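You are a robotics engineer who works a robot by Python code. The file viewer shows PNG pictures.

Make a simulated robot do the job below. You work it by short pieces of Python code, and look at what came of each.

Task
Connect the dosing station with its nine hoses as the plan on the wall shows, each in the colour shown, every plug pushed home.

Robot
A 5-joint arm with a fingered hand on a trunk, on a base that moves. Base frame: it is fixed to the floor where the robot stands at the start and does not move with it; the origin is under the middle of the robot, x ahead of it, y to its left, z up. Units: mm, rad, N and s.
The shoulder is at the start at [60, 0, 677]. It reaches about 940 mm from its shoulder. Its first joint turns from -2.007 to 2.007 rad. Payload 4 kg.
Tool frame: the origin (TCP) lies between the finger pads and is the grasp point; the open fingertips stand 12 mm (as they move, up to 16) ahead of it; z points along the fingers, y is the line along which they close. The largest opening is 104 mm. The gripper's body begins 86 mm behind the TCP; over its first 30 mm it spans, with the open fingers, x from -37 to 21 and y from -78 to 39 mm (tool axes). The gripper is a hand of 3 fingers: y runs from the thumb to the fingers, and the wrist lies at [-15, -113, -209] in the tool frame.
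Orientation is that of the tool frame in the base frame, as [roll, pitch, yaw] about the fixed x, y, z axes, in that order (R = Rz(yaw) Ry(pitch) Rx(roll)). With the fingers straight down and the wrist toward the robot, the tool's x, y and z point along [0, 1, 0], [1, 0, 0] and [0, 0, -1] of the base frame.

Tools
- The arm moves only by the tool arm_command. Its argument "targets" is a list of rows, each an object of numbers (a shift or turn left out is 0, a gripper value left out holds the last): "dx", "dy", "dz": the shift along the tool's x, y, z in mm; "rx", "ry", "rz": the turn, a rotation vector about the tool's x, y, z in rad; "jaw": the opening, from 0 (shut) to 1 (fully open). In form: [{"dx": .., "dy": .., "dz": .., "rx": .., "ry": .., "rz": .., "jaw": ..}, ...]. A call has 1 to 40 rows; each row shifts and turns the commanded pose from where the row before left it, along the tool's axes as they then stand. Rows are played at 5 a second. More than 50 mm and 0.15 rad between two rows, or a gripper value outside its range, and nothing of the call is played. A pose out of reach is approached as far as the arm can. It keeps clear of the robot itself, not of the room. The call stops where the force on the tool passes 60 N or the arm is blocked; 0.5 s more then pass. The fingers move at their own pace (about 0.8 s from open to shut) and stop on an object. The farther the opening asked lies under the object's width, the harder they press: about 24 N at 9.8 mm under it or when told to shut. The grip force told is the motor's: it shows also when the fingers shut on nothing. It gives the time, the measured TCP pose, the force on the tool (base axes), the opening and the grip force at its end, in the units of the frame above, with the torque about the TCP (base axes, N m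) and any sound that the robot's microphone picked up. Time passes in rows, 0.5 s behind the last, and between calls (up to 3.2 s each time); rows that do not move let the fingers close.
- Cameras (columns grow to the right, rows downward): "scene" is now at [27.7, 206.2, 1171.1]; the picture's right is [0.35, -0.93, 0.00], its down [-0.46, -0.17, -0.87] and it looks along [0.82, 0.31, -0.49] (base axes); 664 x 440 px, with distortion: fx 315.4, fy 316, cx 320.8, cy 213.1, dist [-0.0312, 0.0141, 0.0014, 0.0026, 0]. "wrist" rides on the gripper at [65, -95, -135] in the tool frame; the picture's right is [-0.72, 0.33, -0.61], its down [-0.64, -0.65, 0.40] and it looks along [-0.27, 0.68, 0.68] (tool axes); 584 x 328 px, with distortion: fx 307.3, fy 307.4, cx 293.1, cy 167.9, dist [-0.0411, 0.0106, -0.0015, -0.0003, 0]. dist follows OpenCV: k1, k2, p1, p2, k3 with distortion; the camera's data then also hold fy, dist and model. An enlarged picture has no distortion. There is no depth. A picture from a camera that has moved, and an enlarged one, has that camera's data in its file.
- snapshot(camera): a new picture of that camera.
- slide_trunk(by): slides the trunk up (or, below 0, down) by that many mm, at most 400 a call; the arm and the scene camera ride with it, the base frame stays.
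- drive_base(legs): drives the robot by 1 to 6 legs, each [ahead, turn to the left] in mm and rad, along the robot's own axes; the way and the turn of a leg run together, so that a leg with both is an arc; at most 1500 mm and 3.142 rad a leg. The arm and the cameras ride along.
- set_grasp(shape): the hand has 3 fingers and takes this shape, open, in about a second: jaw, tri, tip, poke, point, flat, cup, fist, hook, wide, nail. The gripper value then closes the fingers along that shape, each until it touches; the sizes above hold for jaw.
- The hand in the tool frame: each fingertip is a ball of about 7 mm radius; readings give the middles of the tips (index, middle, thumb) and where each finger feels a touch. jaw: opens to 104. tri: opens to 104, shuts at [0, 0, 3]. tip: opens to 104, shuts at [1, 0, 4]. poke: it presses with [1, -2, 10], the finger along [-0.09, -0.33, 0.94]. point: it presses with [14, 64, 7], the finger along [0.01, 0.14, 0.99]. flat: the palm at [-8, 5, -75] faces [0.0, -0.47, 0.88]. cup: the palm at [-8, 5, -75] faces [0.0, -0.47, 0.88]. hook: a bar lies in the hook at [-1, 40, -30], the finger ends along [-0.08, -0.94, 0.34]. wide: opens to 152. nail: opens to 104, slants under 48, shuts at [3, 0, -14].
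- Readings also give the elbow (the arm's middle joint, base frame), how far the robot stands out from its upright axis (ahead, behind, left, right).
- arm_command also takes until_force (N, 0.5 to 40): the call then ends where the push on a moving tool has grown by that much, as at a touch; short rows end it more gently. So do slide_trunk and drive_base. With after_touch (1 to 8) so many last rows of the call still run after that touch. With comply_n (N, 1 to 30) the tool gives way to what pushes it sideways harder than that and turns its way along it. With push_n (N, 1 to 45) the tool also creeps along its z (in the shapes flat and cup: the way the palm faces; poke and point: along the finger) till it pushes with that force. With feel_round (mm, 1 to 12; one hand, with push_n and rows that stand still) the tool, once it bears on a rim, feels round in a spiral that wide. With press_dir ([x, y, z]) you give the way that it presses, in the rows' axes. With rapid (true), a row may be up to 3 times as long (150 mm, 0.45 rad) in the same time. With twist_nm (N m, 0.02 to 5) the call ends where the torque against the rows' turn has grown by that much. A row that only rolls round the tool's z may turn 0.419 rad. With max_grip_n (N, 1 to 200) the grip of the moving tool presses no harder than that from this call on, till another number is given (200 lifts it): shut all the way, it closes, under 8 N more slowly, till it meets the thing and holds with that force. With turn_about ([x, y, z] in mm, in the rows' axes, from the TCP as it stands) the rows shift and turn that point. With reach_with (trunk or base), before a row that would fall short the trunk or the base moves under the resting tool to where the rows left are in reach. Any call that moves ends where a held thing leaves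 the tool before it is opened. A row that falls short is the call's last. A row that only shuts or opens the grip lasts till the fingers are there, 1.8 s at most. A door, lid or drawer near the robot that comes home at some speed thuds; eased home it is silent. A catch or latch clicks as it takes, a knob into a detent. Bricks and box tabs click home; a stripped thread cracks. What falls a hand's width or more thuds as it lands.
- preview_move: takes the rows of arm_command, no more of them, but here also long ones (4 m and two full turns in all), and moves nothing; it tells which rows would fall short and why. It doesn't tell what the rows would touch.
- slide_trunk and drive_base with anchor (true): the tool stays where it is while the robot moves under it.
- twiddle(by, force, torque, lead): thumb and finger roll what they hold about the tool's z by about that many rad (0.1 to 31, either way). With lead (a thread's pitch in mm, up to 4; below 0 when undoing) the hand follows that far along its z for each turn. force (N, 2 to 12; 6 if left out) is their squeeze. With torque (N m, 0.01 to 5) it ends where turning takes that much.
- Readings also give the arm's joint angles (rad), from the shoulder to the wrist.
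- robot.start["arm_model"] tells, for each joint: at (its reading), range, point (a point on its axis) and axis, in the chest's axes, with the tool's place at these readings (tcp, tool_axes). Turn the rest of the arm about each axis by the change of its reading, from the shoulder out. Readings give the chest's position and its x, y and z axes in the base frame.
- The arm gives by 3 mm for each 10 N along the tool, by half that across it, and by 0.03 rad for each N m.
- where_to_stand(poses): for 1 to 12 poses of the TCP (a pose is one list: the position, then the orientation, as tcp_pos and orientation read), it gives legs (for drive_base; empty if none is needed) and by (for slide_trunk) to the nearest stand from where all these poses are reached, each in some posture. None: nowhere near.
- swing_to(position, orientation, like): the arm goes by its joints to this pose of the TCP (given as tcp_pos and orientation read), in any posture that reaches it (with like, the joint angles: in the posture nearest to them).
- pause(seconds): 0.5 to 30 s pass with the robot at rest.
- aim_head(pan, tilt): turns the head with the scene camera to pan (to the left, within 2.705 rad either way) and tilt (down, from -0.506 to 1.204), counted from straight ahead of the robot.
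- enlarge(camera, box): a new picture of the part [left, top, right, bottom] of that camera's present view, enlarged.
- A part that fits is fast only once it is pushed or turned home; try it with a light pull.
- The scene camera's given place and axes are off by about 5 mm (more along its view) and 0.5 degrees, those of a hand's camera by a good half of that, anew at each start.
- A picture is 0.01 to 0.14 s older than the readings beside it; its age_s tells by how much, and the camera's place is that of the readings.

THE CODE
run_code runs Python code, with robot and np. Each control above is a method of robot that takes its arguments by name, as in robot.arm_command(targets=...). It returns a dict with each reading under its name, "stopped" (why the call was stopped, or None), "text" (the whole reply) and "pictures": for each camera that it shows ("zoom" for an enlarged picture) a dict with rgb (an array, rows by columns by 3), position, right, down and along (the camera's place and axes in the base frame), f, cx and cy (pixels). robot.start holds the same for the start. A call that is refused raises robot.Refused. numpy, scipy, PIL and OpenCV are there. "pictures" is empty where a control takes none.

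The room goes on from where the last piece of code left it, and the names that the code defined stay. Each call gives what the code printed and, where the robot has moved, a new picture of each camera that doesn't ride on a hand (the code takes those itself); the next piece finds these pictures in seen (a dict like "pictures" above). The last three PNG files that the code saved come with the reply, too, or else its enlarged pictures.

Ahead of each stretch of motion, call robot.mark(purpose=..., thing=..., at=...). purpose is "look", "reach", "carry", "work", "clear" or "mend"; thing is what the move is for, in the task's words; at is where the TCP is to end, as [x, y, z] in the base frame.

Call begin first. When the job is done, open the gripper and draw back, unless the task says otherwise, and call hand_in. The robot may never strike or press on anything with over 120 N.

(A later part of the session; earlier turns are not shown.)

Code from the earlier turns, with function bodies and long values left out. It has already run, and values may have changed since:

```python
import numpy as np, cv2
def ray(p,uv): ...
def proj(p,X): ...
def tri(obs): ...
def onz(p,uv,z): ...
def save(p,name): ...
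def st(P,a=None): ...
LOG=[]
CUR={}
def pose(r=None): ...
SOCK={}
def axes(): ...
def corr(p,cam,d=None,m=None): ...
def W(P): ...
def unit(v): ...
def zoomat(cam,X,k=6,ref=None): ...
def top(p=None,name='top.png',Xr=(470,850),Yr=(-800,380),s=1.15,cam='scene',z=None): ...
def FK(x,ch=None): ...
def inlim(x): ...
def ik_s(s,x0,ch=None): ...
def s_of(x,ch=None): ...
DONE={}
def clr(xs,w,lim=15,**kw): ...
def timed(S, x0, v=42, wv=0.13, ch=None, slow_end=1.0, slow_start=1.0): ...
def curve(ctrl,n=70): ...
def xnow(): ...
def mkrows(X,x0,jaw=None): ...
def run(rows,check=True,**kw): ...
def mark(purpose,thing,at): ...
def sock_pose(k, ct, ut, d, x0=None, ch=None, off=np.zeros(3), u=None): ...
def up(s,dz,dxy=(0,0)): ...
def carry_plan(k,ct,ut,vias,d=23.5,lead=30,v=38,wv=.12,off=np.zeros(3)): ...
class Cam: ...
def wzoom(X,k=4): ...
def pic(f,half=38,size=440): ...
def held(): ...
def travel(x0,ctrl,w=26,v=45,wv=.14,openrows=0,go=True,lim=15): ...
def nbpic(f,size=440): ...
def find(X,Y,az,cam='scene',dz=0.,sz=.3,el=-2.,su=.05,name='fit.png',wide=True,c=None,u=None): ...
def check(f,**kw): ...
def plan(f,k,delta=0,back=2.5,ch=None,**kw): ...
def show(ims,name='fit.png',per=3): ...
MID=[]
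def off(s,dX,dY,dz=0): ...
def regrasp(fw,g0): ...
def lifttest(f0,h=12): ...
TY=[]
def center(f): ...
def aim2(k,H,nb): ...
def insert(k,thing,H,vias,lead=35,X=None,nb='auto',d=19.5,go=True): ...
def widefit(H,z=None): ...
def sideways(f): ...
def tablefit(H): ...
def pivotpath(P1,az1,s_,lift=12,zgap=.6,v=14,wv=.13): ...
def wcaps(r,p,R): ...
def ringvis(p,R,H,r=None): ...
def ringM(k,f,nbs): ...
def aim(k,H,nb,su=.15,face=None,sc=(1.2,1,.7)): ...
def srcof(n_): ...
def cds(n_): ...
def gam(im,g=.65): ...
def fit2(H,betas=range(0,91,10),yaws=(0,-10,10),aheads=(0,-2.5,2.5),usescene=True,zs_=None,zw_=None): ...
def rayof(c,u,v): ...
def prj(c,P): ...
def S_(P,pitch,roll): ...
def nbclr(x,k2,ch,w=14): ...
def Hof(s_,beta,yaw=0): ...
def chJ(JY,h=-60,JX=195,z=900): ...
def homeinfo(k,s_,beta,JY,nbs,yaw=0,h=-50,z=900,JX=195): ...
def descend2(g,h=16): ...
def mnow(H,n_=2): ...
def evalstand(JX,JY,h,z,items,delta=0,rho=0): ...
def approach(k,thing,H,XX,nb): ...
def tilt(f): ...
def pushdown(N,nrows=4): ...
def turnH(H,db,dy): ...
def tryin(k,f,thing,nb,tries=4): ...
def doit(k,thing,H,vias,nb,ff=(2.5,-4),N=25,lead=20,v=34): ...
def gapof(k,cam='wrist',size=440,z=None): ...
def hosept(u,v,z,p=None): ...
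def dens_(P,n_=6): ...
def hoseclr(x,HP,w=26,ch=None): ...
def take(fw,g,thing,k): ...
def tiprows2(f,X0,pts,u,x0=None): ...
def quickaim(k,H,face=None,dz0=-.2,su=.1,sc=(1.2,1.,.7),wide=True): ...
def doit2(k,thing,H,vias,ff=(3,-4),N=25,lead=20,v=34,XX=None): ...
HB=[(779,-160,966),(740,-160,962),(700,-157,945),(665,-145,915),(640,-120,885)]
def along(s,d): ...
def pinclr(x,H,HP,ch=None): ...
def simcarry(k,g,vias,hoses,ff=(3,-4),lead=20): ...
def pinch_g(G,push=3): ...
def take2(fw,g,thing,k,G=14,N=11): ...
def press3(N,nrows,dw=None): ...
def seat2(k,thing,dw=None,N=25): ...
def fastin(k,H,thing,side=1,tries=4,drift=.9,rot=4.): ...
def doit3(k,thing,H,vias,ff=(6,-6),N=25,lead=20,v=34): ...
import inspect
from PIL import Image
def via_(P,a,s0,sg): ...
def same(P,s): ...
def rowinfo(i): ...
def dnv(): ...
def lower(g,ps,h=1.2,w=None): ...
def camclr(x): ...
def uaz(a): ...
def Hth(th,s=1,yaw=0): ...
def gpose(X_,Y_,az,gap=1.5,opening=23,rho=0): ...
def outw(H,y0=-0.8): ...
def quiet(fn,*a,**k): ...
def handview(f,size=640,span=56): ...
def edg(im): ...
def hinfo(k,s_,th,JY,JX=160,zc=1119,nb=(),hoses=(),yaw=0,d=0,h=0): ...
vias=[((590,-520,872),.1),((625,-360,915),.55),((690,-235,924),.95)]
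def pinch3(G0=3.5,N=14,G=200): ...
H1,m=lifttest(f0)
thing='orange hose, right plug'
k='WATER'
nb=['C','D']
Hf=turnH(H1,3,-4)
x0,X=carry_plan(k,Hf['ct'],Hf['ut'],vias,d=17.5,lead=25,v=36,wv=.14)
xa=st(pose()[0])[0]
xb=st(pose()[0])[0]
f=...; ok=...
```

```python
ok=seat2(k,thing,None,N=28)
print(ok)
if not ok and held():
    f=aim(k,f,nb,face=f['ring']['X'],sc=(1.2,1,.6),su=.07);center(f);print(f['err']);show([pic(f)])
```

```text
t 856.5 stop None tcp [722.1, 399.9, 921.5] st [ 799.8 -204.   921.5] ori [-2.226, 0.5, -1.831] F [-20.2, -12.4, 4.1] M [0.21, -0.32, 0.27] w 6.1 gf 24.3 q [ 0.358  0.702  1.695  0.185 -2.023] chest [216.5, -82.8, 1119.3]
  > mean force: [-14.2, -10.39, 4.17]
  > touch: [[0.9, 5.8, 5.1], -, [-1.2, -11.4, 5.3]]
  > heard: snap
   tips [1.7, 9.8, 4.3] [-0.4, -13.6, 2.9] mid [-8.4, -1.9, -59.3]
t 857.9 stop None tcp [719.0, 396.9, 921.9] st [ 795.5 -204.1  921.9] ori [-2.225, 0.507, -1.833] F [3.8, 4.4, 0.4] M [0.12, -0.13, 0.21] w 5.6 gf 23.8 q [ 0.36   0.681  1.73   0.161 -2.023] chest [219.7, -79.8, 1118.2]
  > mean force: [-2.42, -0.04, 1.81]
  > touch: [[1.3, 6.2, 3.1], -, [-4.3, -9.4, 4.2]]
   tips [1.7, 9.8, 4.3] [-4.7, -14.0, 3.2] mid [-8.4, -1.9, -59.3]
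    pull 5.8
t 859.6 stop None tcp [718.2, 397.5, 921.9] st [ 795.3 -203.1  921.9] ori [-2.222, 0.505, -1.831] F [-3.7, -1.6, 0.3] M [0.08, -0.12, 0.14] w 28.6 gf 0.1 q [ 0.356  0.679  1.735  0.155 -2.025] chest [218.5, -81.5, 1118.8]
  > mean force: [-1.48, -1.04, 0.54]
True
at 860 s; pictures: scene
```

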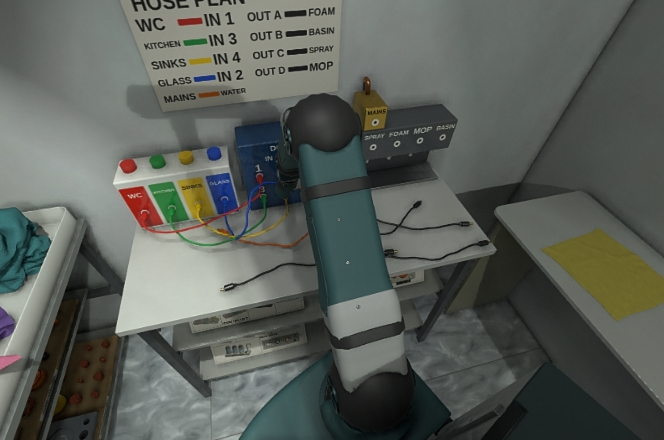

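```python
print(DONE.keys())
fs=dict(c=W([543,-425,829.7]),u=uaz(-92))
g=plan(fs,'A',0,back=0,rho=1.5)
x0=xnow();s0=s_of(x0);p,R=FK(x0);n_=axes()[0];d_=-R[:,2];d_=unit(d_-(d_@n_)*n_);print(st(d_))
sg=s_of(g['x']);sh=sg.copy();sh[:3]+=W([0,-42,26])
def rel(s,inw,back): return s+np.r_[inw*d_-back*n_,0,0]
ctrl=[s0,rel(s0,8,28),rel(s0,26,70)+np.r_[W([0,-12,0]),0,0],via_((640,-290,965),.45,s0,sg),via_((555,-440,905),.95,s0,sg),up(sh,10),sh]
X=travel(x0,ctrl,w=27,go=False,v=48,wv=.145)
print([hoseclr(x,HB,27)[0] for x in X[:10]]);print([clr([x],27,15) for x in X[:6]])
for th in (22,30):
    H_=Hth(th,-1,-2);xs,e=sock_pose('A',H_['ct'],H_['ut'],17.5,x0=np.array([.4,.7,1.6,.2,-2.]));print(th,ringvis(*FK(xs),H_));hinfo('A',-1,th,-187,h=22,yaw=-2,hoses=(HB,))
```

```text
dict_keys(['GLASS', '4', 'SINKS', '3', 'KITCHEN', '2', 'WC', '1', 'C', 'D', 'WATER'])
grasp [ 0.923  0.622  2.388 -0.652 -0.642] s -1.0 beta 25.0 True {'table': (-0.3, 'ttip', 0)} | home [ 0.44   0.718  1.419  0.659 -1.898] True roll 41.0 {'unit': (-1.5, 'ttip', 0)}
[-0.     0.7    0.714]
rows 19 lim True {'unit': (14.0, 'ttip', 0), 'plug WATER': (-0.5, 'ttip', 0)}
[(-17.2, 'palm'), (-10.0, 'palm'), (-9.2, 'm1'), (3.0, 'prox'), (20.4, 'prox'), (38.9, 'prox'), (58.4, 'prox'), (78.8, 'prox'), (99.6, 'prox'), (120.5, 'prox')]
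[{'unit': (14.0, 'ttip', 0), 'plug WATER': (-0.5, 'ttip', 0)}, {'plug WATER': (9.1, 'ttip', 0)}, {}, {}, {}, {}]
22 {'SINKS': (0.78, 454, 0.31), 'GLASS': (0.78, 391, 0.36), 'D': (0.72, 275, 0.51)}
A -1 th 22 JY -187 [ 0.43  0.74  1.37  0.75 -1.89] True roll 40.0 {'unit': (7.0, 'm2')} [(33.4, 'prox')]
30 {'SINKS': (0.78, 458, 0.34), 'GLASS': (0.78, 394, 0.39), 'B': (0.44, 210, 0.74), 'C': (0.5, 265, 0.58), 'D': (0.72, 271, 0.57)}
A -1 th 30 JY -187 [ 0.43  0.68  1.51  0.56 -1.99] True roll 43.0 {'unit': (10.0, 'tprox')} [(31.5, 'm1')]
at 860 s; pictures: none, as the robot has not moved
```

```python
mark('reach','black hose for OUT A',sh[:3])
travel(x0,ctrl,w=27,v=48,wv=.145)
zz=robot.snapshot(camera='wrist')['pictures']['wrist']
top(p=zz,name='topw.png',Xr=(470,680),Yr=(-560,-240),s=3.2,cam='wrist')
t_=top(Xr=(470,830),Yr=(-780,220),s=1.35)
z=zoomat('scene',W([740,-160,890]),3.2);save(z['rgb'],'z.png')
```

```text
rows 19 lim True {'unit': (14.0, 'ttip', 0), 'plug WATER': (-0.5, 'ttip', 0)}
t 864.6 stop None tcp [712.2, 30.8, 858.4] st [ 539.5 -465.9  858.4] ori [3.125, 0.431, 2.205] F [0.1, 0.5, 0.6] M [0.05, 0.0, -0.04] w 25.8 gf 0.1 q [ 1.005  0.548  2.342 -0.52  -0.644] chest [218.9, -81.4, 1118.8]
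at 865 s; pictures: scene, topw.png, top.png, z.png
```

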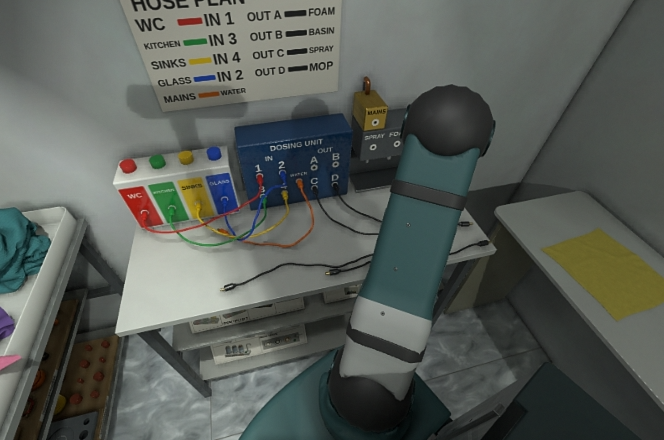

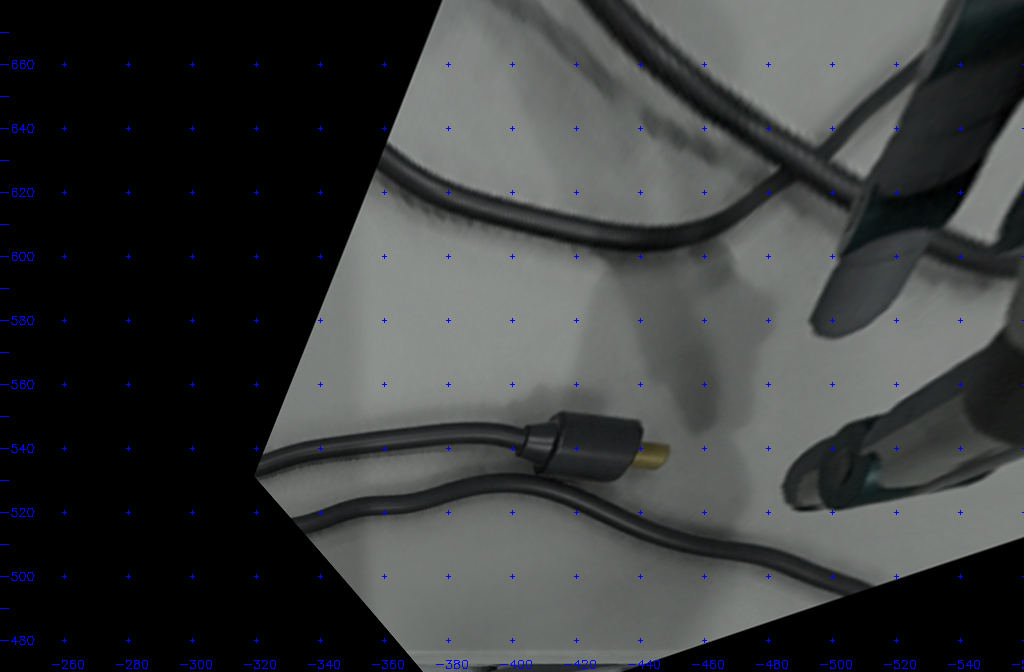

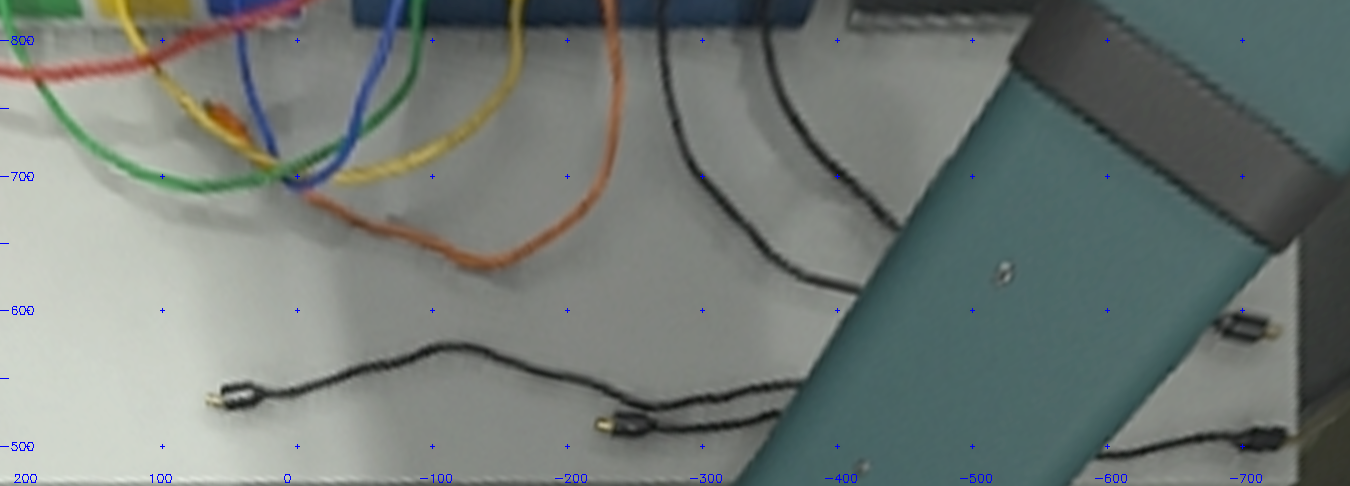

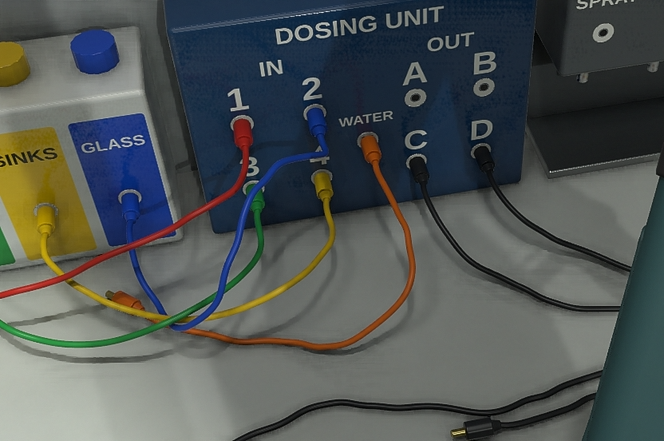

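```python
for k_ in ('WATER','2'):
    try: o=gapof(k_,'scene');print(k_,o if not isinstance(o,tuple) else o[0])
    except Exception as e: print(k_,e)
fw=find(541,-425,-92,'wrist',name='fit.png')
g=plan(fw,'A',2,back=0,rho=1.5);g=regrasp(fw,g);sg=s_of(g['x']);uo=unit(fw['u']*np.array([1,1,0]));lx=W([1,0,0])
def sl_(a,lat,h): s=sg.copy();s[:3]+=a*uo+lat*lx+np.array([0,0,h]);return s
x0=xnow();s0=s_of(x0)
ctrl=[s0,sl_(42,4.5,10),sl_(41,4.5,1.6),sl_(30,4,1.6),sl_(17,.3,1.6),sl_(6,0,1.6),sl_(0,0,1.6)]
X=timed(curve(ctrl,60),x0,v=14,wv=.14);print(len(X),clr(X,24,15),[np.round(st(FK(x)[0]),1).tolist() for x in X])
```

```text
WATER gap to SOCK 1.1 to ring 1.4 [109] 0.94 ring [0.3 0.5 0.9] 63 63
WATER [[[ 97 110 129]
  [ 99 111 129]
  [ 97 111 129]
  ...
  [ 48  51  51]
  [ 50  52  51]
  [ 50  52  51]]

 [[ 90 105 123]
  [ 90 104 123]
  [ 91 105 123]
  ...
  [ 48  51  51]
  [ 51  52  52]
  [ 50  51  51]]

 [[ 90 106 123]
  [ 91 107 124]
  [ 91 106 124]
  ...
  [ 50  51  52]
  [ 48  50  50]
  [ 51  52  52]]

 ...

 [[139 143 139]
  [137 140 137]
  [137 140 137]
  ...
  [137 139 136]
  [137 141 137]
  [137 139 137]]

 [[139 143 140]
  [137 142 138]
  [136 140 137]
  ...
  [138 141 137]
  [137 141 137]
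  [138 142 138]]

 [[137 141 139]
  [138 142 139]
  [138 142 139]
  ...
  [137 141 137]
  [138 142 138]
  [138 143 140]]]
2 gap to SOCK 0.7 to ring 0.9 [113] 0.97 ring [0.2 0.3 0.8] 64 64
2 [[[141 145 141]
  [139 143 140]
  [137 141 138]
  ...
  [ 24  60  87]
  [ 26  59  84]
  [ 44  70  93]]

 [[139 143 140]
  [137 140 137]
  [136 139 137]
  ...
  [ 26  60  86]
  [ 33  63  87]
  [ 45  70  93]]

 [[143 146 144]
  [139 142 139]
  [138 143 139]
  ...
  [ 26  59  84]
  [ 35  63  88]
  [ 47  70  93]]

 ...

 [[ 59  84 146]
  [ 60  86 147]
  [ 60  86 147]
  ...
  [164 167 163]
  [164 168 164]
  [165 169 165]]

 [[ 59  84 147]
  [ 60  84 147]
  [ 60  84 146]
  ...
  [163 166 162]
  [163 166 162]
  [163 167 163]]

 [[ 59  86 148]
  [ 59  83 146]
  [ 58  83 146]
  ...
  [163 166 163]
  [163 166 163]
  [163 168 163]]]
plug [ 540.  -422.5  829.7] az -94.3 el -2.7 [132] 0.91 shift [-1.   2.5  0.1]
grasp [ 0.923  0.616  2.4   -0.656 -0.633] s -1.0 beta 27.3 True {'table': (-0.4, 'ttip', 0)} | home [ 0.44   0.699  1.462  0.605 -1.927] True roll 41.0 {'unit': (-1.5, 'ttip', 0)}
9 {'table': (1.3, 'ttip', 8)} [[539.0, -465.2, 857.4], [539.7, -464.4, 851.7], [540.7, -463.1, 842.5], [541.0, -455.2, 835.3], [539.5, -443.2, 835.3], [538.7, -433.8, 835.3], [539.0, -427.0, 835.3], [539.3, -422.8, 835.3], [539.4, -421.3, 835.3]]
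at 865 s; pictures: fit.png
```

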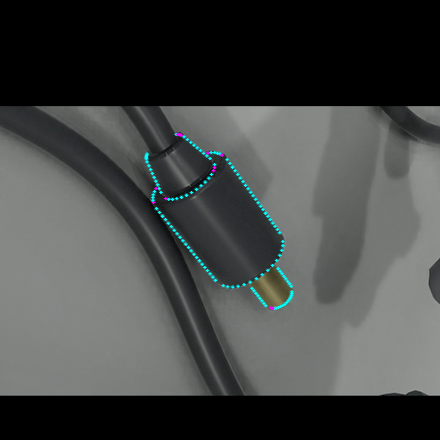

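```python
thing='black hose for OUT A';k='A'
mark('reach',thing,sg[:3])
run(mkrows(X,x0,24),False)
fw=check(fw,name='fit.png')
g=plan(fw,'A',2,back=0,rho=1.5);g=regrasp(fw,g);print(st(FK(g['x'])[0]),st(pose()[0]))
```

```text
t 866.8 stop None tcp [681.7, 60.7, 836.4] st [ 537.8 -423.2  836.4] ori [3.116, 0.431, 2.274] F [0.1, -1.1, 1.4] M [-0.02, 0.0, 0.02] w 25.2 gf 0.1 q [ 0.927  0.604  2.407 -0.648 -0.635] chest [218.9, -81.5, 1118.8]
plug [ 542.8 -423.8  829.8] az -96.1 el 0.6 [88] 0.85 shift [ 2.9 -1.3  0.1]
grasp [ 0.925  0.614  2.383 -0.623 -0.595] s -1.0 beta 22.3 True {'table': (-0.4, 'ttip', 0)} | home [ 0.44   0.74   1.37   0.723 -1.866] True roll 40.0 {'unit': (-1.5, 'ttip', 0)}
[ 542.335 -422.634  833.701] [ 537.846 -423.227  836.4  ]
at 867 s; pictures: scene, fit.png
```

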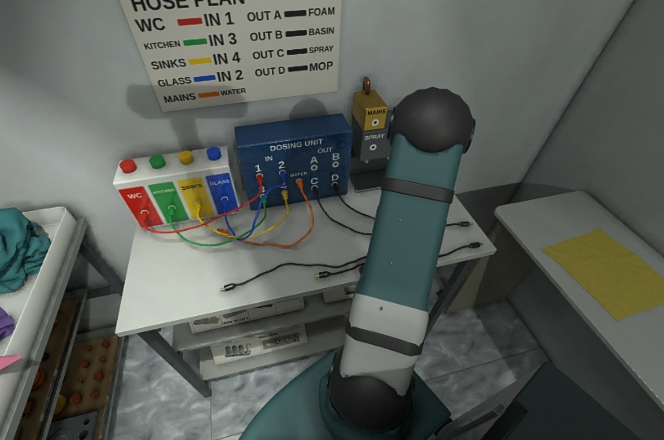

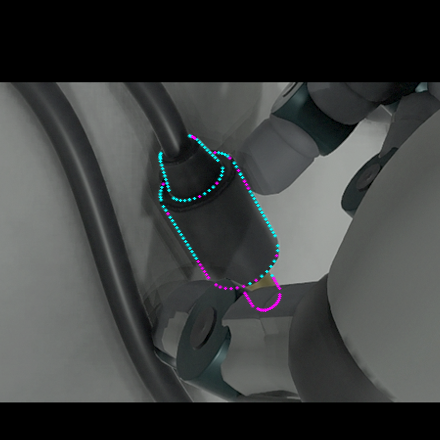

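```python
fw2=dict(fw);fw2['c']=W([541.5,-423.2,829.7]);fw2['u']=unit(uaz(-94.8)+np.array([0,0,-.04]))
g=plan(fw2,'A',2,back=0,rho=1.5);g=regrasp(fw2,g);x0=xnow();sg=s_of(g['x'])
run(mkrows([ik_s(up(sg,1.6),x0)],x0),False)
quiet(pinch3,G=24)
for i in (4,3,2,1): print(rowinfo(len(LOG)-i))
f0=tablefit(dict(ct=g['ct'],ut=g['ut']));print(outw(f0))
mark('carry',thing,SOCK[k]-30*axes()[0])
H1,m=lifttest(f0);print(rowinfo(len(LOG)-1));print(outw(H1))
show([pic(f0),H1['im']])
del TY[:];center(H1);Hf=turnH(H1,3,-2)
vias=[((546,-410,880),.08),((590,-330,950),.55),((680,-270,968),.95)]
x0,X=carry_plan(k,Hf['ct'],Hf['ut'],vias,d=17.5,lead=25,v=36,wv=.14)
HO=[(779,-210,921),(745,-212,917),(705,-210,900),(670,-195,872),(645,-165,845),(632,-135,828)]
print(min(hoseclr(x,HO,14)[0] for x in X),ringvis(*FK(X[-1]),Hf))
```

```text
grasp [ 0.923  0.616  2.392 -0.645 -0.623] s -1.0 beta 26.4 True {'table': (-0.4, 'ttip', 0)} | home [ 0.439  0.706  1.446  0.627 -1.916] True roll 41.0 {'unit': (-1.5, 'ttip', 0)}
t 867.4 stop None tcp [684.2, 64.4, 834.5] st [ 542.2 -422.2  834.5] ori [3.113, 0.421, 2.265] F [-0.5, 0.2, 0.0] M [-0.03, -0.03, 0.0] w 25.2 gf 0.1 q [ 0.923  0.613  2.391 -0.641 -0.621] chest [218.9, -81.4, 1118.7]
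335 t867 z834.5 th-24 rho1.5 Fz0.0 G0 w25.2 tiph 9.7 9.5 y 19.7 -20.2 touchh ['-', '-']
336 t869 z834.7 th-24 rho1.5 Fz1.1 G3 w11.0 tiph 9.6 10.8 y 13.6 -14.1 touchh ['8.5', '7.8']
337 t870 z831.9 th-24 rho1.7 Fz11.7 G4 w11.1 tiph 7.2 7.9 y 14.8 -12.3 touchh ['6.4', '1.5']
338 t870 z833.1 th-24 rho2.1 Fz11.9 G24 w10.1 tiph 7.8 9.3 y 13.0 -11.3 touchh ['6.5', '9.4']
plug [ 542.4 -422.6  829.7] az -90.9 el -0.5 [79] 0.93 shift [0.5 2.5 0. ]
   ct [2.6 0.3 1.2] beta 25.0 yaw 2.1 ahead 2.8 outward -1.04
out -2.13 ahead -4.15 beta 25.0 yaw 2.1
t 871.4 stop None tcp [685.5, 64.4, 843.9] st [ 543.1 -423.1  843.9] ori [3.111, 0.421, 2.263] F [-0.5, -0.7, -0.5] M [-0.01, 0.0, 0.02] w 10.1 gf 23.9 q [ 0.925  0.583  2.398 -0.618 -0.623] chest [219.6, -80.9, 1118.6]
  > touch: [[1.1, 10.6, 3.7], -, [0.4, -7.1, 3.0]]
in hand [ 3.38 -0.04  1.15] beta 24.4 yaw 1.5 az -91.6 el -0.0 inl [74] 0.87
   m [-0.7  0.1] axis-tp -0.82 gf 23.9
339 t871 z843.9 th-24 rho1.6 Fz-0.5 G24 w10.1 tiph 18.5 19.5 y 13.0 -12.6 touchh ['19.1', '19.5']
out -1.60 ahead -4.55 beta 24.4 yaw 1.5
rows 19 lim True path {'table': (15.1, 'ttip', 0), 'unit': (17.0, 'ttip', 18)} pin gap 4.3 home {'unit': (-0.5, 'ttip', 0)} roll 42.0 q [ 0.441  0.695  1.468  0.606 -1.936]
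(30.0, 'prox') {'SINKS': (0.78, 455, 0.33), 'GLASS': (0.78, 391, 0.38), 'B': (0.44, 209, 0.72), 'C': (0.39, 264, 0.57), 'D': (0.72, 271, 0.55)}
at 872 s; pictures: scene, fit.png
```

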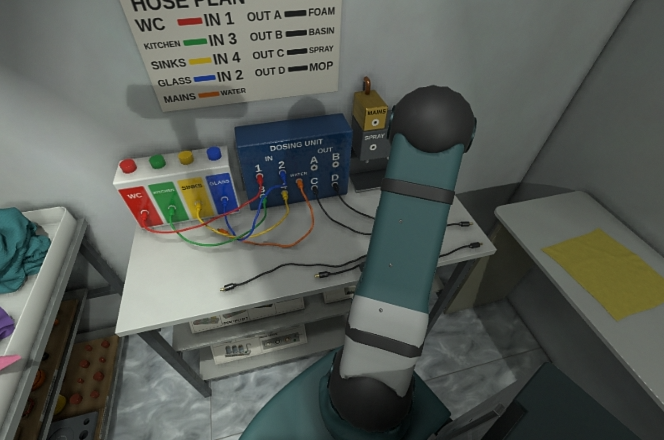

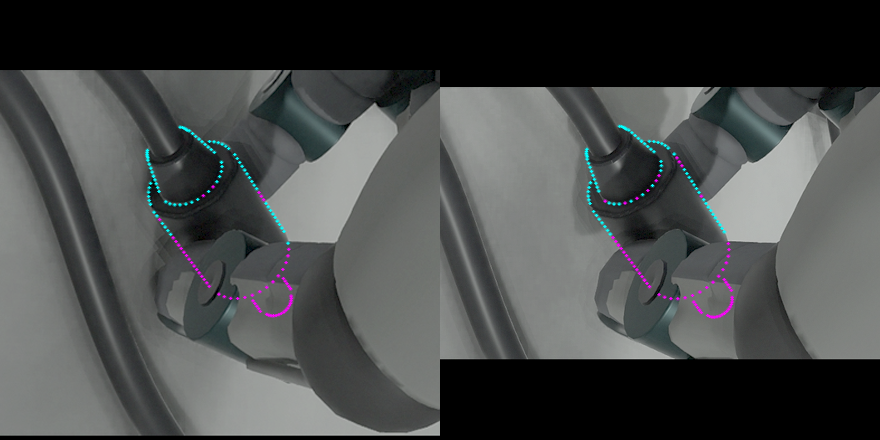

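```python
def go_R(k,thing,Hf,x0,X,nb,G=11,N=25,tries=3,autoseat=True):
    assert all(inlim(x) for x in X)
    mark('carry',thing,FK(X[-1])[0])
    run(mkrows(X,x0),False,max_grip_n=G)
    ok=False;f=None
    if held():
        f=aim2(k,Hf,nb);del MID[:];MID.append(f);print(outw(f))
        if f['frac']>.72 and f['ring']['n']>28:
            f,ok=tryin(k,f,thing,nb,tries=tries)
            if ok and autoseat: ok=seat2(k,thing,None,N=N)
        show([pic(f_) for f_ in MID[-3:]]+[nbpic({'nb':q}) for q in MID[0].get('nbs',[])])
    else: print('LOST ON THE WAY')
    print('ok',ok);return f,ok
nb=['D','B']
f,ok=go_R(k,thing,Hf,x0,X,nb)
```

```text
t 876.6 stop None tcp [748.5, 348.2, 966.9] st [ 783.6 -259.8  966.9] ori [-2.358, 0.344, -2.053] F [-0.3, -0.4, 0.3] M [0.0, 0.01, -0.02] w 9.6 gf 11.1 q [ 0.445  0.649  1.553  0.569 -1.936] chest [219.5, -80.8, 1118.7]
  > touch: [[1.5, 8.8, 5.4], -, [1.6, -6.5, 5.2]]
in hand [ 4.49 -1.68  3.05] beta 20.5 yaw -2.4 az 3.0 el 6.5 inl [77] 0.89
   rings [('D', 48, [-0.4, 0.4, 0.1]), ('B', 'bad', 42, 90)] -> [-0.2  0.3 -0.1]
   -> az 3.0 el 6.5 slid 1.3 tip-ring [-5.3 -3.8  1.2] m 2.0
out 2.12 ahead -2.96 beta 20.5 yaw -2.4
t 878.8 stop stopped in row 1: the held thing left the tool; the commanded pose is now the measured one tcp [748.0, 347.9, 967.3] st [ 783.  -259.6  967.3] ori [-2.358, 0.344, -2.053] F [-0.3, -1.2, 0.3] M [0.02, 0.0, 0.02] w 0.0 gf 10.7 q [ 0.445  0.648  1.555  0.569 -1.936] chest [219.3, -81.1, 1118.7]
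  > stopped in row 1: the held thing left the tool; the commanded pose is now the measured one
in hand [4.95 0.86 3.11] beta 20.0 yaw -3.7 az 2.3 el 7.7 inl [26] 0.41
   wide [ 2.7 -0.1  2. ] beta 8.5 yaw -12.8 az 2.8 el 22.1 [32] 0.56
   rings [('D', 51, [0.1, 0.2, -0.3]), ('B', 'bad', 43, 90)] -> [-0.1  0.2 -0.2]
LOST OR BAD FIT
ok False
at 879 s; pictures: scene, fit.png
```

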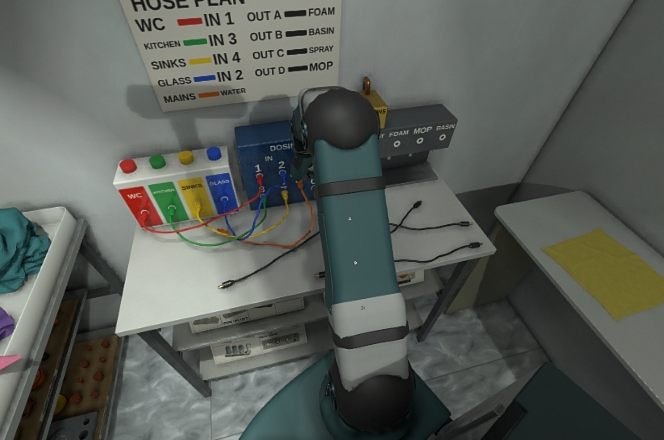

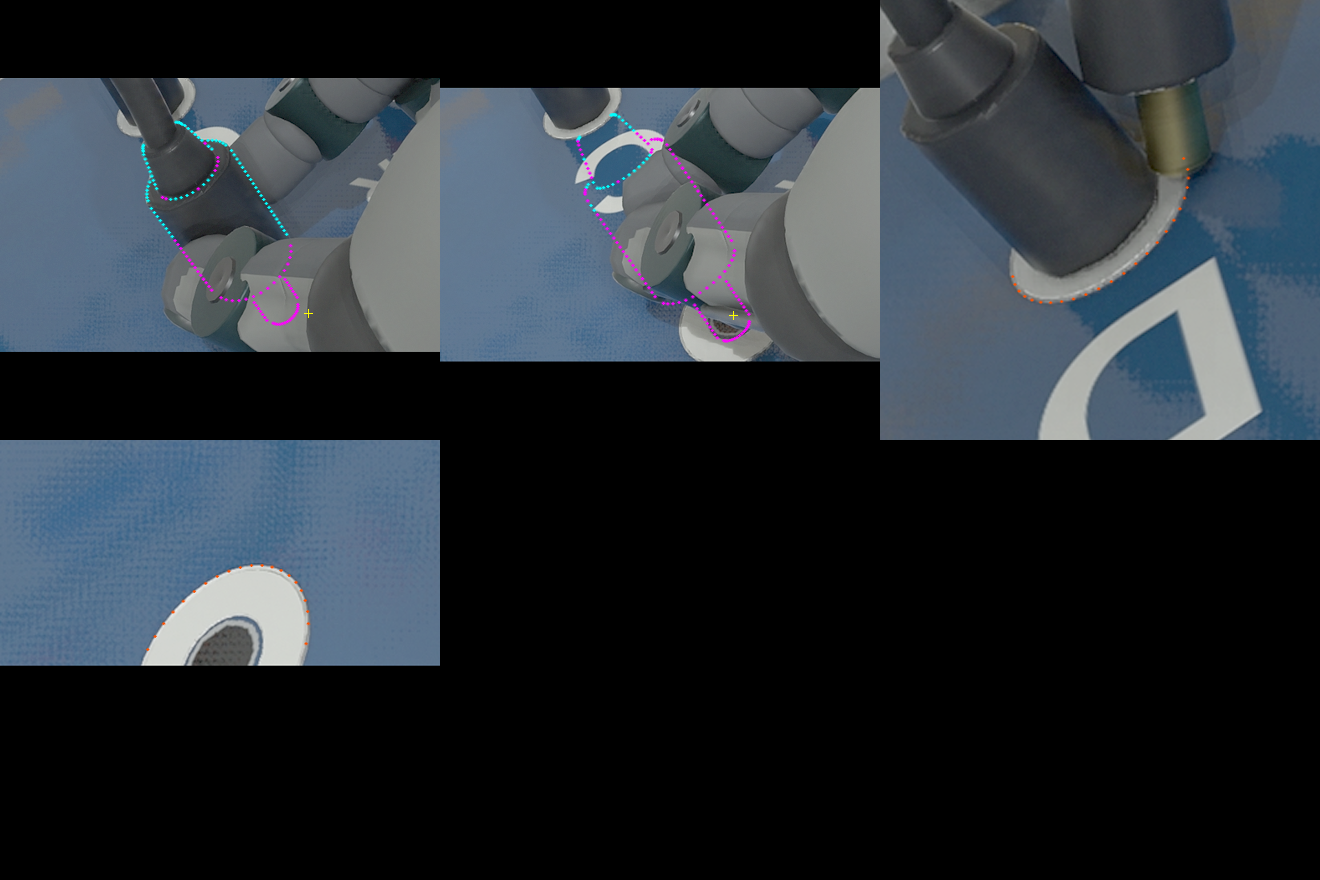

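```python
A=handview(H1,span=64);B=handview(MID[0],span=64)
Bc=B.copy();Bc[edg(A)>0]=(0,255,0)
save(np.hstack([A,Bc]),'cmp.png')
for i in (-3,-2): print(LOG[i]['t'],LOG[i]['fingertips'],LOG[i].get('touch'))
t_=top(Xr=(440,830),Yr=(-780,220),s=1.35)
zz=robot.snapshot(camera='wrist')['pictures']['wrist']
Image.fromarray(zz['rgb']).resize((1168,656),Image.LANCZOS).save('/tmp/w.png')
```

```text
871.4 [[0.8, 13.0, 4.6], [-8.1, -1.8, -57.9], [-0.3, -12.6, 3.2]] [[1.1, 10.6, 3.7], None, [0.4, -7.1, 3.0]]
876.6 [[0.8, 13.0, 4.6], [-8.1, -1.8, -57.9], [-0.1, -12.9, 2.6]] [[1.5, 8.8, 5.4], None, [1.6, -6.5, 5.2]]
at 879 s; pictures: cmp.png, top.png, w.png
```

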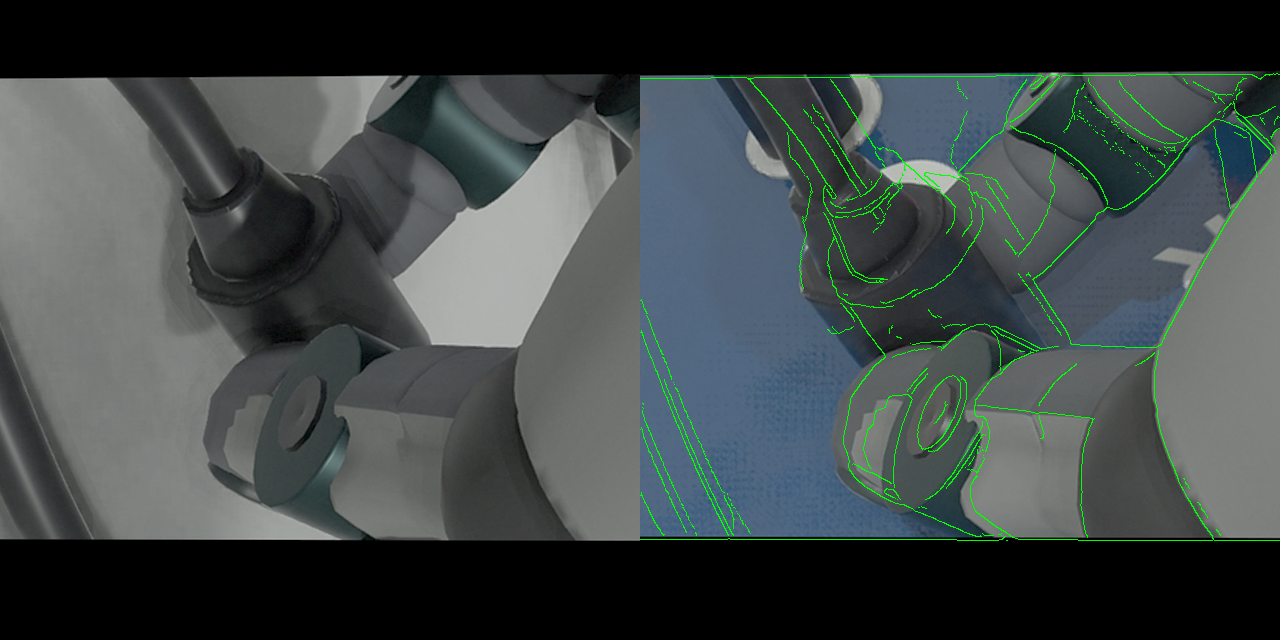

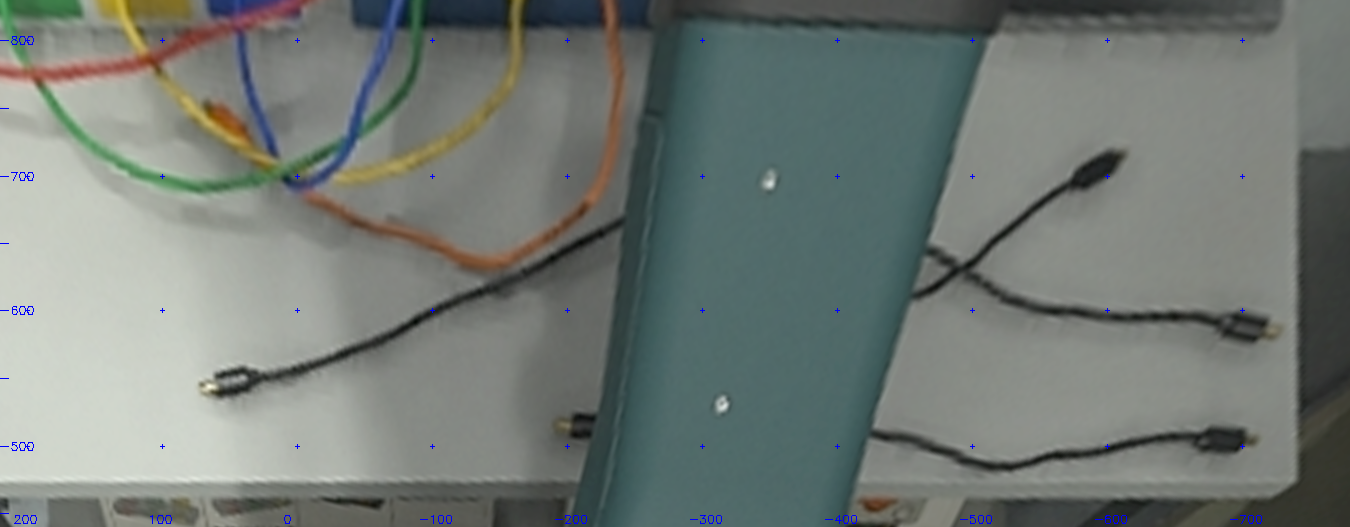

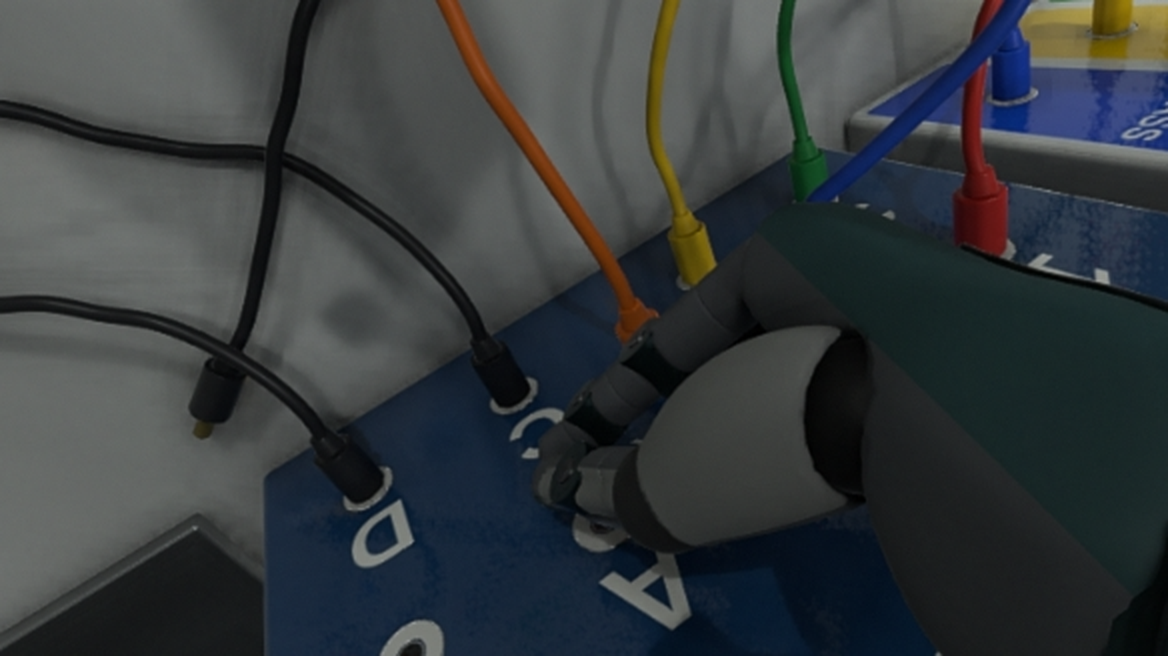

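```python
V1=corr(robot.snapshot(camera='wrist')['pictures']['wrist'],'wrist')
x0=xnow();s0=s_of(x0)
gh=gpose(672,-268,-68,gap=0,opening=20);sg=s_of(gh['x']);print(gh['beta'])
sh=up(sg,62)
ctrl=[s0,off(s0,-50,0,0),via_((680,-265,945),.7,s0,sg),sh]
X=travel(x0,ctrl,w=20,go=False)
print([hoseclr(x,HO,20)[0] for x in X])
```

```text
25.6
rows 15 lim True {}
[(28.6, 'prox'), (30.1, 'prox'), (33.1, 'prox'), (35.9, 'prox'), (37.0, 'prox'), (37.7, 'prox'), (37.4, 'prox'), (36.0, 'prox'), (33.7, 'prox'), (30.5, 'prox'), (26.8, 'prox'), (24.1, 'prox'), (22.1, 'prox'), (21.3, 'prox'), (21.0, 'prox')]
at 879 s; pictures: none, as the robot has not moved
```

```python
mark('mend',thing,sh[:3])
travel(x0,ctrl,w=20)
V2=corr(robot.snapshot(camera='wrist')['pictures']['wrist'],'wrist')
ims=[np.array(Image.fromarray(np.asarray(V['rgb'])).resize((1168,656),Image.LANCZOS)) for V in (V1,V2)]
save((255*(ims[1]/255.)**.7).astype(np.uint8),'w.png')
t_=top(Xr=(440,830),Yr=(-780,220),s=1.35)
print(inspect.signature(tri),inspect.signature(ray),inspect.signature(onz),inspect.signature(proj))
```

```text
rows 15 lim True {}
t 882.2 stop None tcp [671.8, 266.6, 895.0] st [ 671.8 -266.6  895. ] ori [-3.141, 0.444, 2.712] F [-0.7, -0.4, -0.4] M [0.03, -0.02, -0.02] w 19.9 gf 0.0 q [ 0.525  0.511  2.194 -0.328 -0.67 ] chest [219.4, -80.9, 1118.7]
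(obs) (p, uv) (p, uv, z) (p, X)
at 882 s; pictures: scene, w.png, top.png
```

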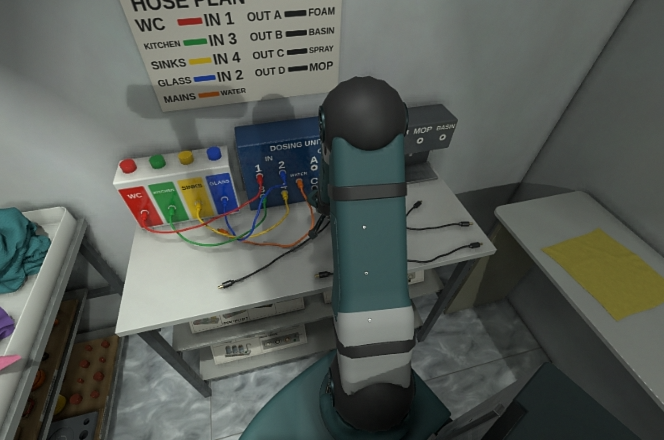

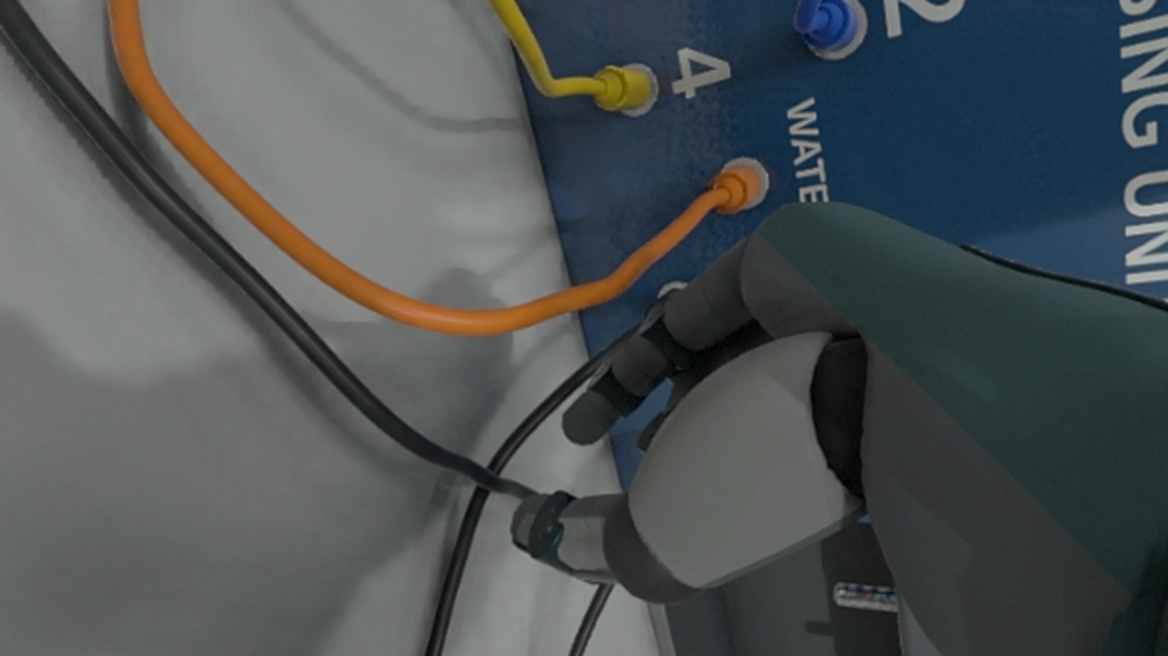

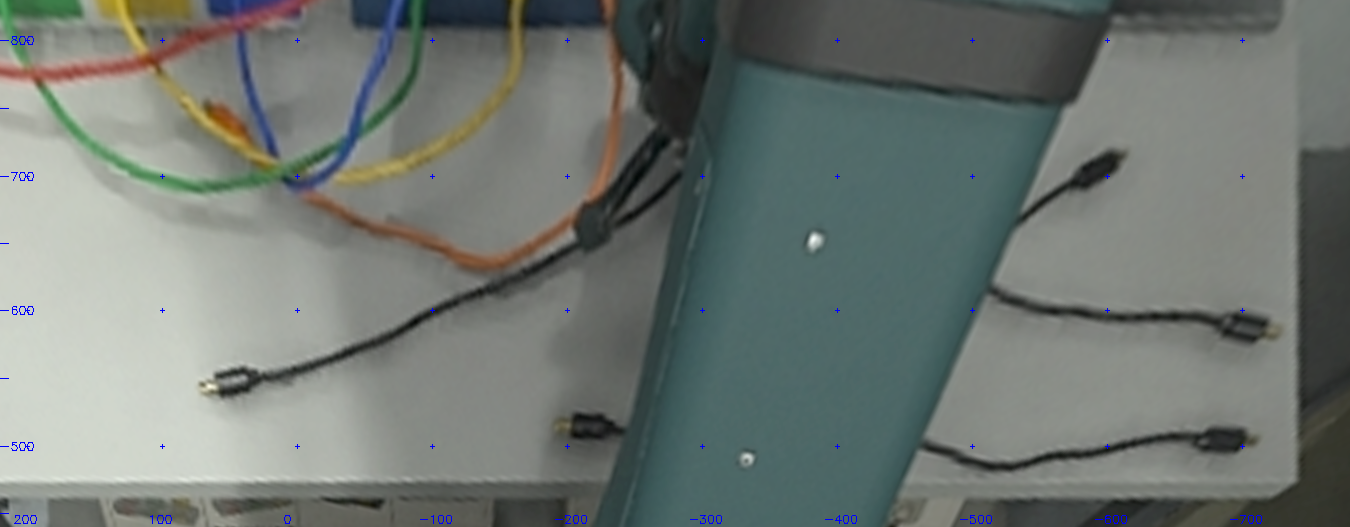

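```python
def densuv(P,n=30):
    P=np.array(P,float);return np.vstack([P[i]+(P[i+1]-P[i])*t for i in range(len(P)-1) for t in np.linspace(0,1,n,endpoint=False)]+[P[-1]])
def rayd(V,uv):
    r_=ray(V,uv)
    return unit(np.array(r_[1])) if isinstance(r_,tuple) else unit(np.array(r_))
def tricurve(Va,Pa,Vb,Pb,sa=2,sb=2):
    Ca=np.array(Va['position']);Cb=np.array(Vb['position']);out=[]
    Db=np.array([rayd(Vb,(q+.5)/sb-.5) for q in densuv(Pb)])
    for q in Pa:
        a=rayd(Va,(np.array(q,float)+.5)/sa-.5);best=None
        for b in Db:
            t=np.linalg.lstsq(np.c_[a,-b],Cb-Ca,rcond=None)[0];P1=Ca+t[0]*a;P2=Cb+t[1]*b;e=np.linalg.norm(P1-P2)
            if best is None or e<best[0]: best=(e,(P1+P2)/2)
        out.append(np.r_[st(best[1]),best[0]])
    return np.array(out)
Pa=[(312,0),(297,50),(288,100),(274,160),(268,215)]
Pb=[(10,10),(60,80),(120,150),(190,225),(260,290),(330,365),(390,425),(440,457),(485,478),(530,492)]
print(tricurve(V1,Pa,V2,Pb).round(1))
print('C hose',tricurve(V1,[(440,270),(400,232),(340,185),(280,156),(200,150),(120,138)],V2,[(640,328),(590,365),(540,412),(495,465),(470,520),(452,580),(435,650)]).round(1))
print('plug',st(onz(V1,(np.array([215,393])+.5)/2-.5,831)))
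```

```text
[[ 654.6 -249.7  856.6    0. ]
 [ 665.5 -262.   854.4    0. ]
 [ 677.8 -273.3  850.6    0.1]
 [ 692.  -288.2  855.9    0.1]
 [ 708.9 -301.3  847.3    1. ]]
C hose [[ 750.1 -259.1  874.2    0.1]
 [ 732.7 -264.4  865.     0.1]
 [ 710.  -273.9  853.6    0.2]
 [ 693.3 -286.5  843.5    0.2]
 [ 680.7 -309.6  831.7    0.3]
 [ 666.1 -330.1  826.7    0.2]]
plug [ 763.852 -364.278  831.   ]
at 882 s; pictures: none, as the robot has not moved
```

```python
x0=xnow();s0=s_of(x0)
def at(P,s=None): return np.r_[W(P),(s0 if s is None else s)[3:]]
sp=at((664.5,-260,855))
X1=timed(curve([s0,at((666,-262,875)),sp],30),x0,v=16,wv=.14)
so=s_of(gpose(562,-190,-72)['x'])
ctrl=[sp,at((640,-228,858)),at((612,-188,868)),at((580,-180,878),so),at((561,-188,862),so),at((560,-190,837),so)]
X2=timed(curve(ctrl,80),X1[-1],v=34,wv=.14);print(len(X1),len(X2),clr(X2,14,15))
mark('mend',thing,ctrl[-1][:3])
run(mkrows(X1,x0)+[dict(jaw=0.0)],False,max_grip_n=16)
if held():
    run(mkrows(X2,X1[-1]),False)
zz=robot.snapshot(camera='wrist')['pictures']['wrist']
top(p=zz,name='topw.png',Xr=(470,780),Yr=(-440,-60),s=2.4,cam='wrist')
t_=top(Xr=(440,830),Yr=(-780,220),s=1.35)
```

```text
7 10 {'table': (3.2, 'ttip', 9)}
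t 885.1 stop None tcp [661.3, 266.5, 855.8] st [ 664.1 -259.4  855.8] ori [-3.141, 0.445, 2.72] F [-0.1, 1.4, -0.9] M [0.01, 0.02, 0.03] w 0.0 gf 16.0 q [ 0.513  0.611  2.206 -0.44  -0.67 ] chest [219.4, -80.9, 1118.7]
at 885 s; pictures: scene, topw.png, top.png
```

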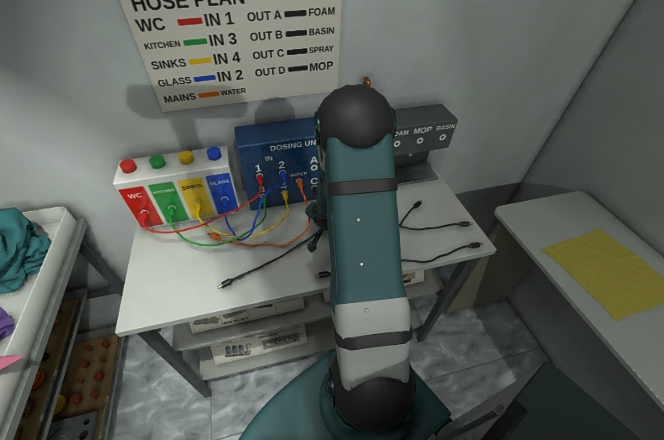

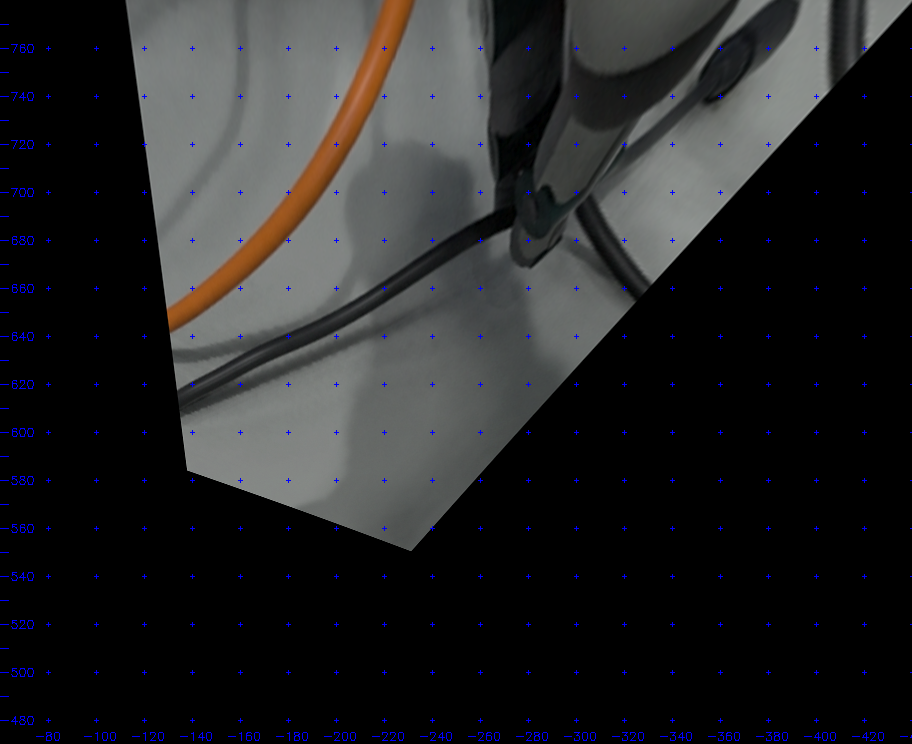

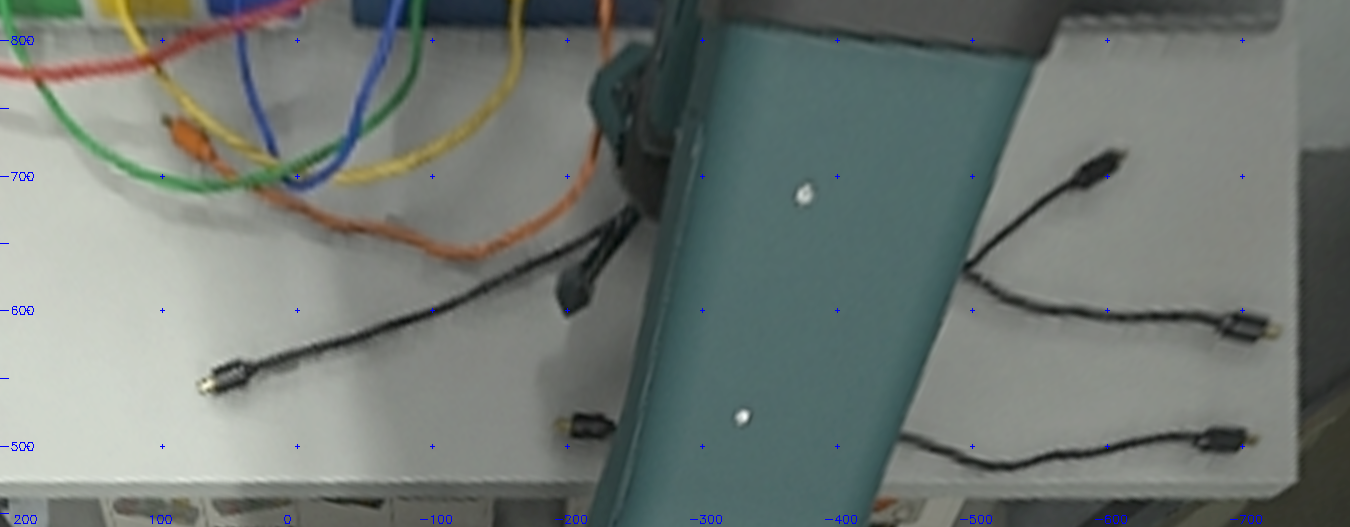

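```python
p,R=pose();z=wzoom(p,3);save((255*(np.asarray(z['rgb'])/255.)**.6).astype(np.uint8),'z.png');print(CUR['fingertips'],CUR.get('touch'))
```

```text
[[0.7, 7.2, 4.9], [-9.2, -4.3, -47.8], [0.4, -8.6, 5.5]] None
at 885 s; pictures: z.png
```

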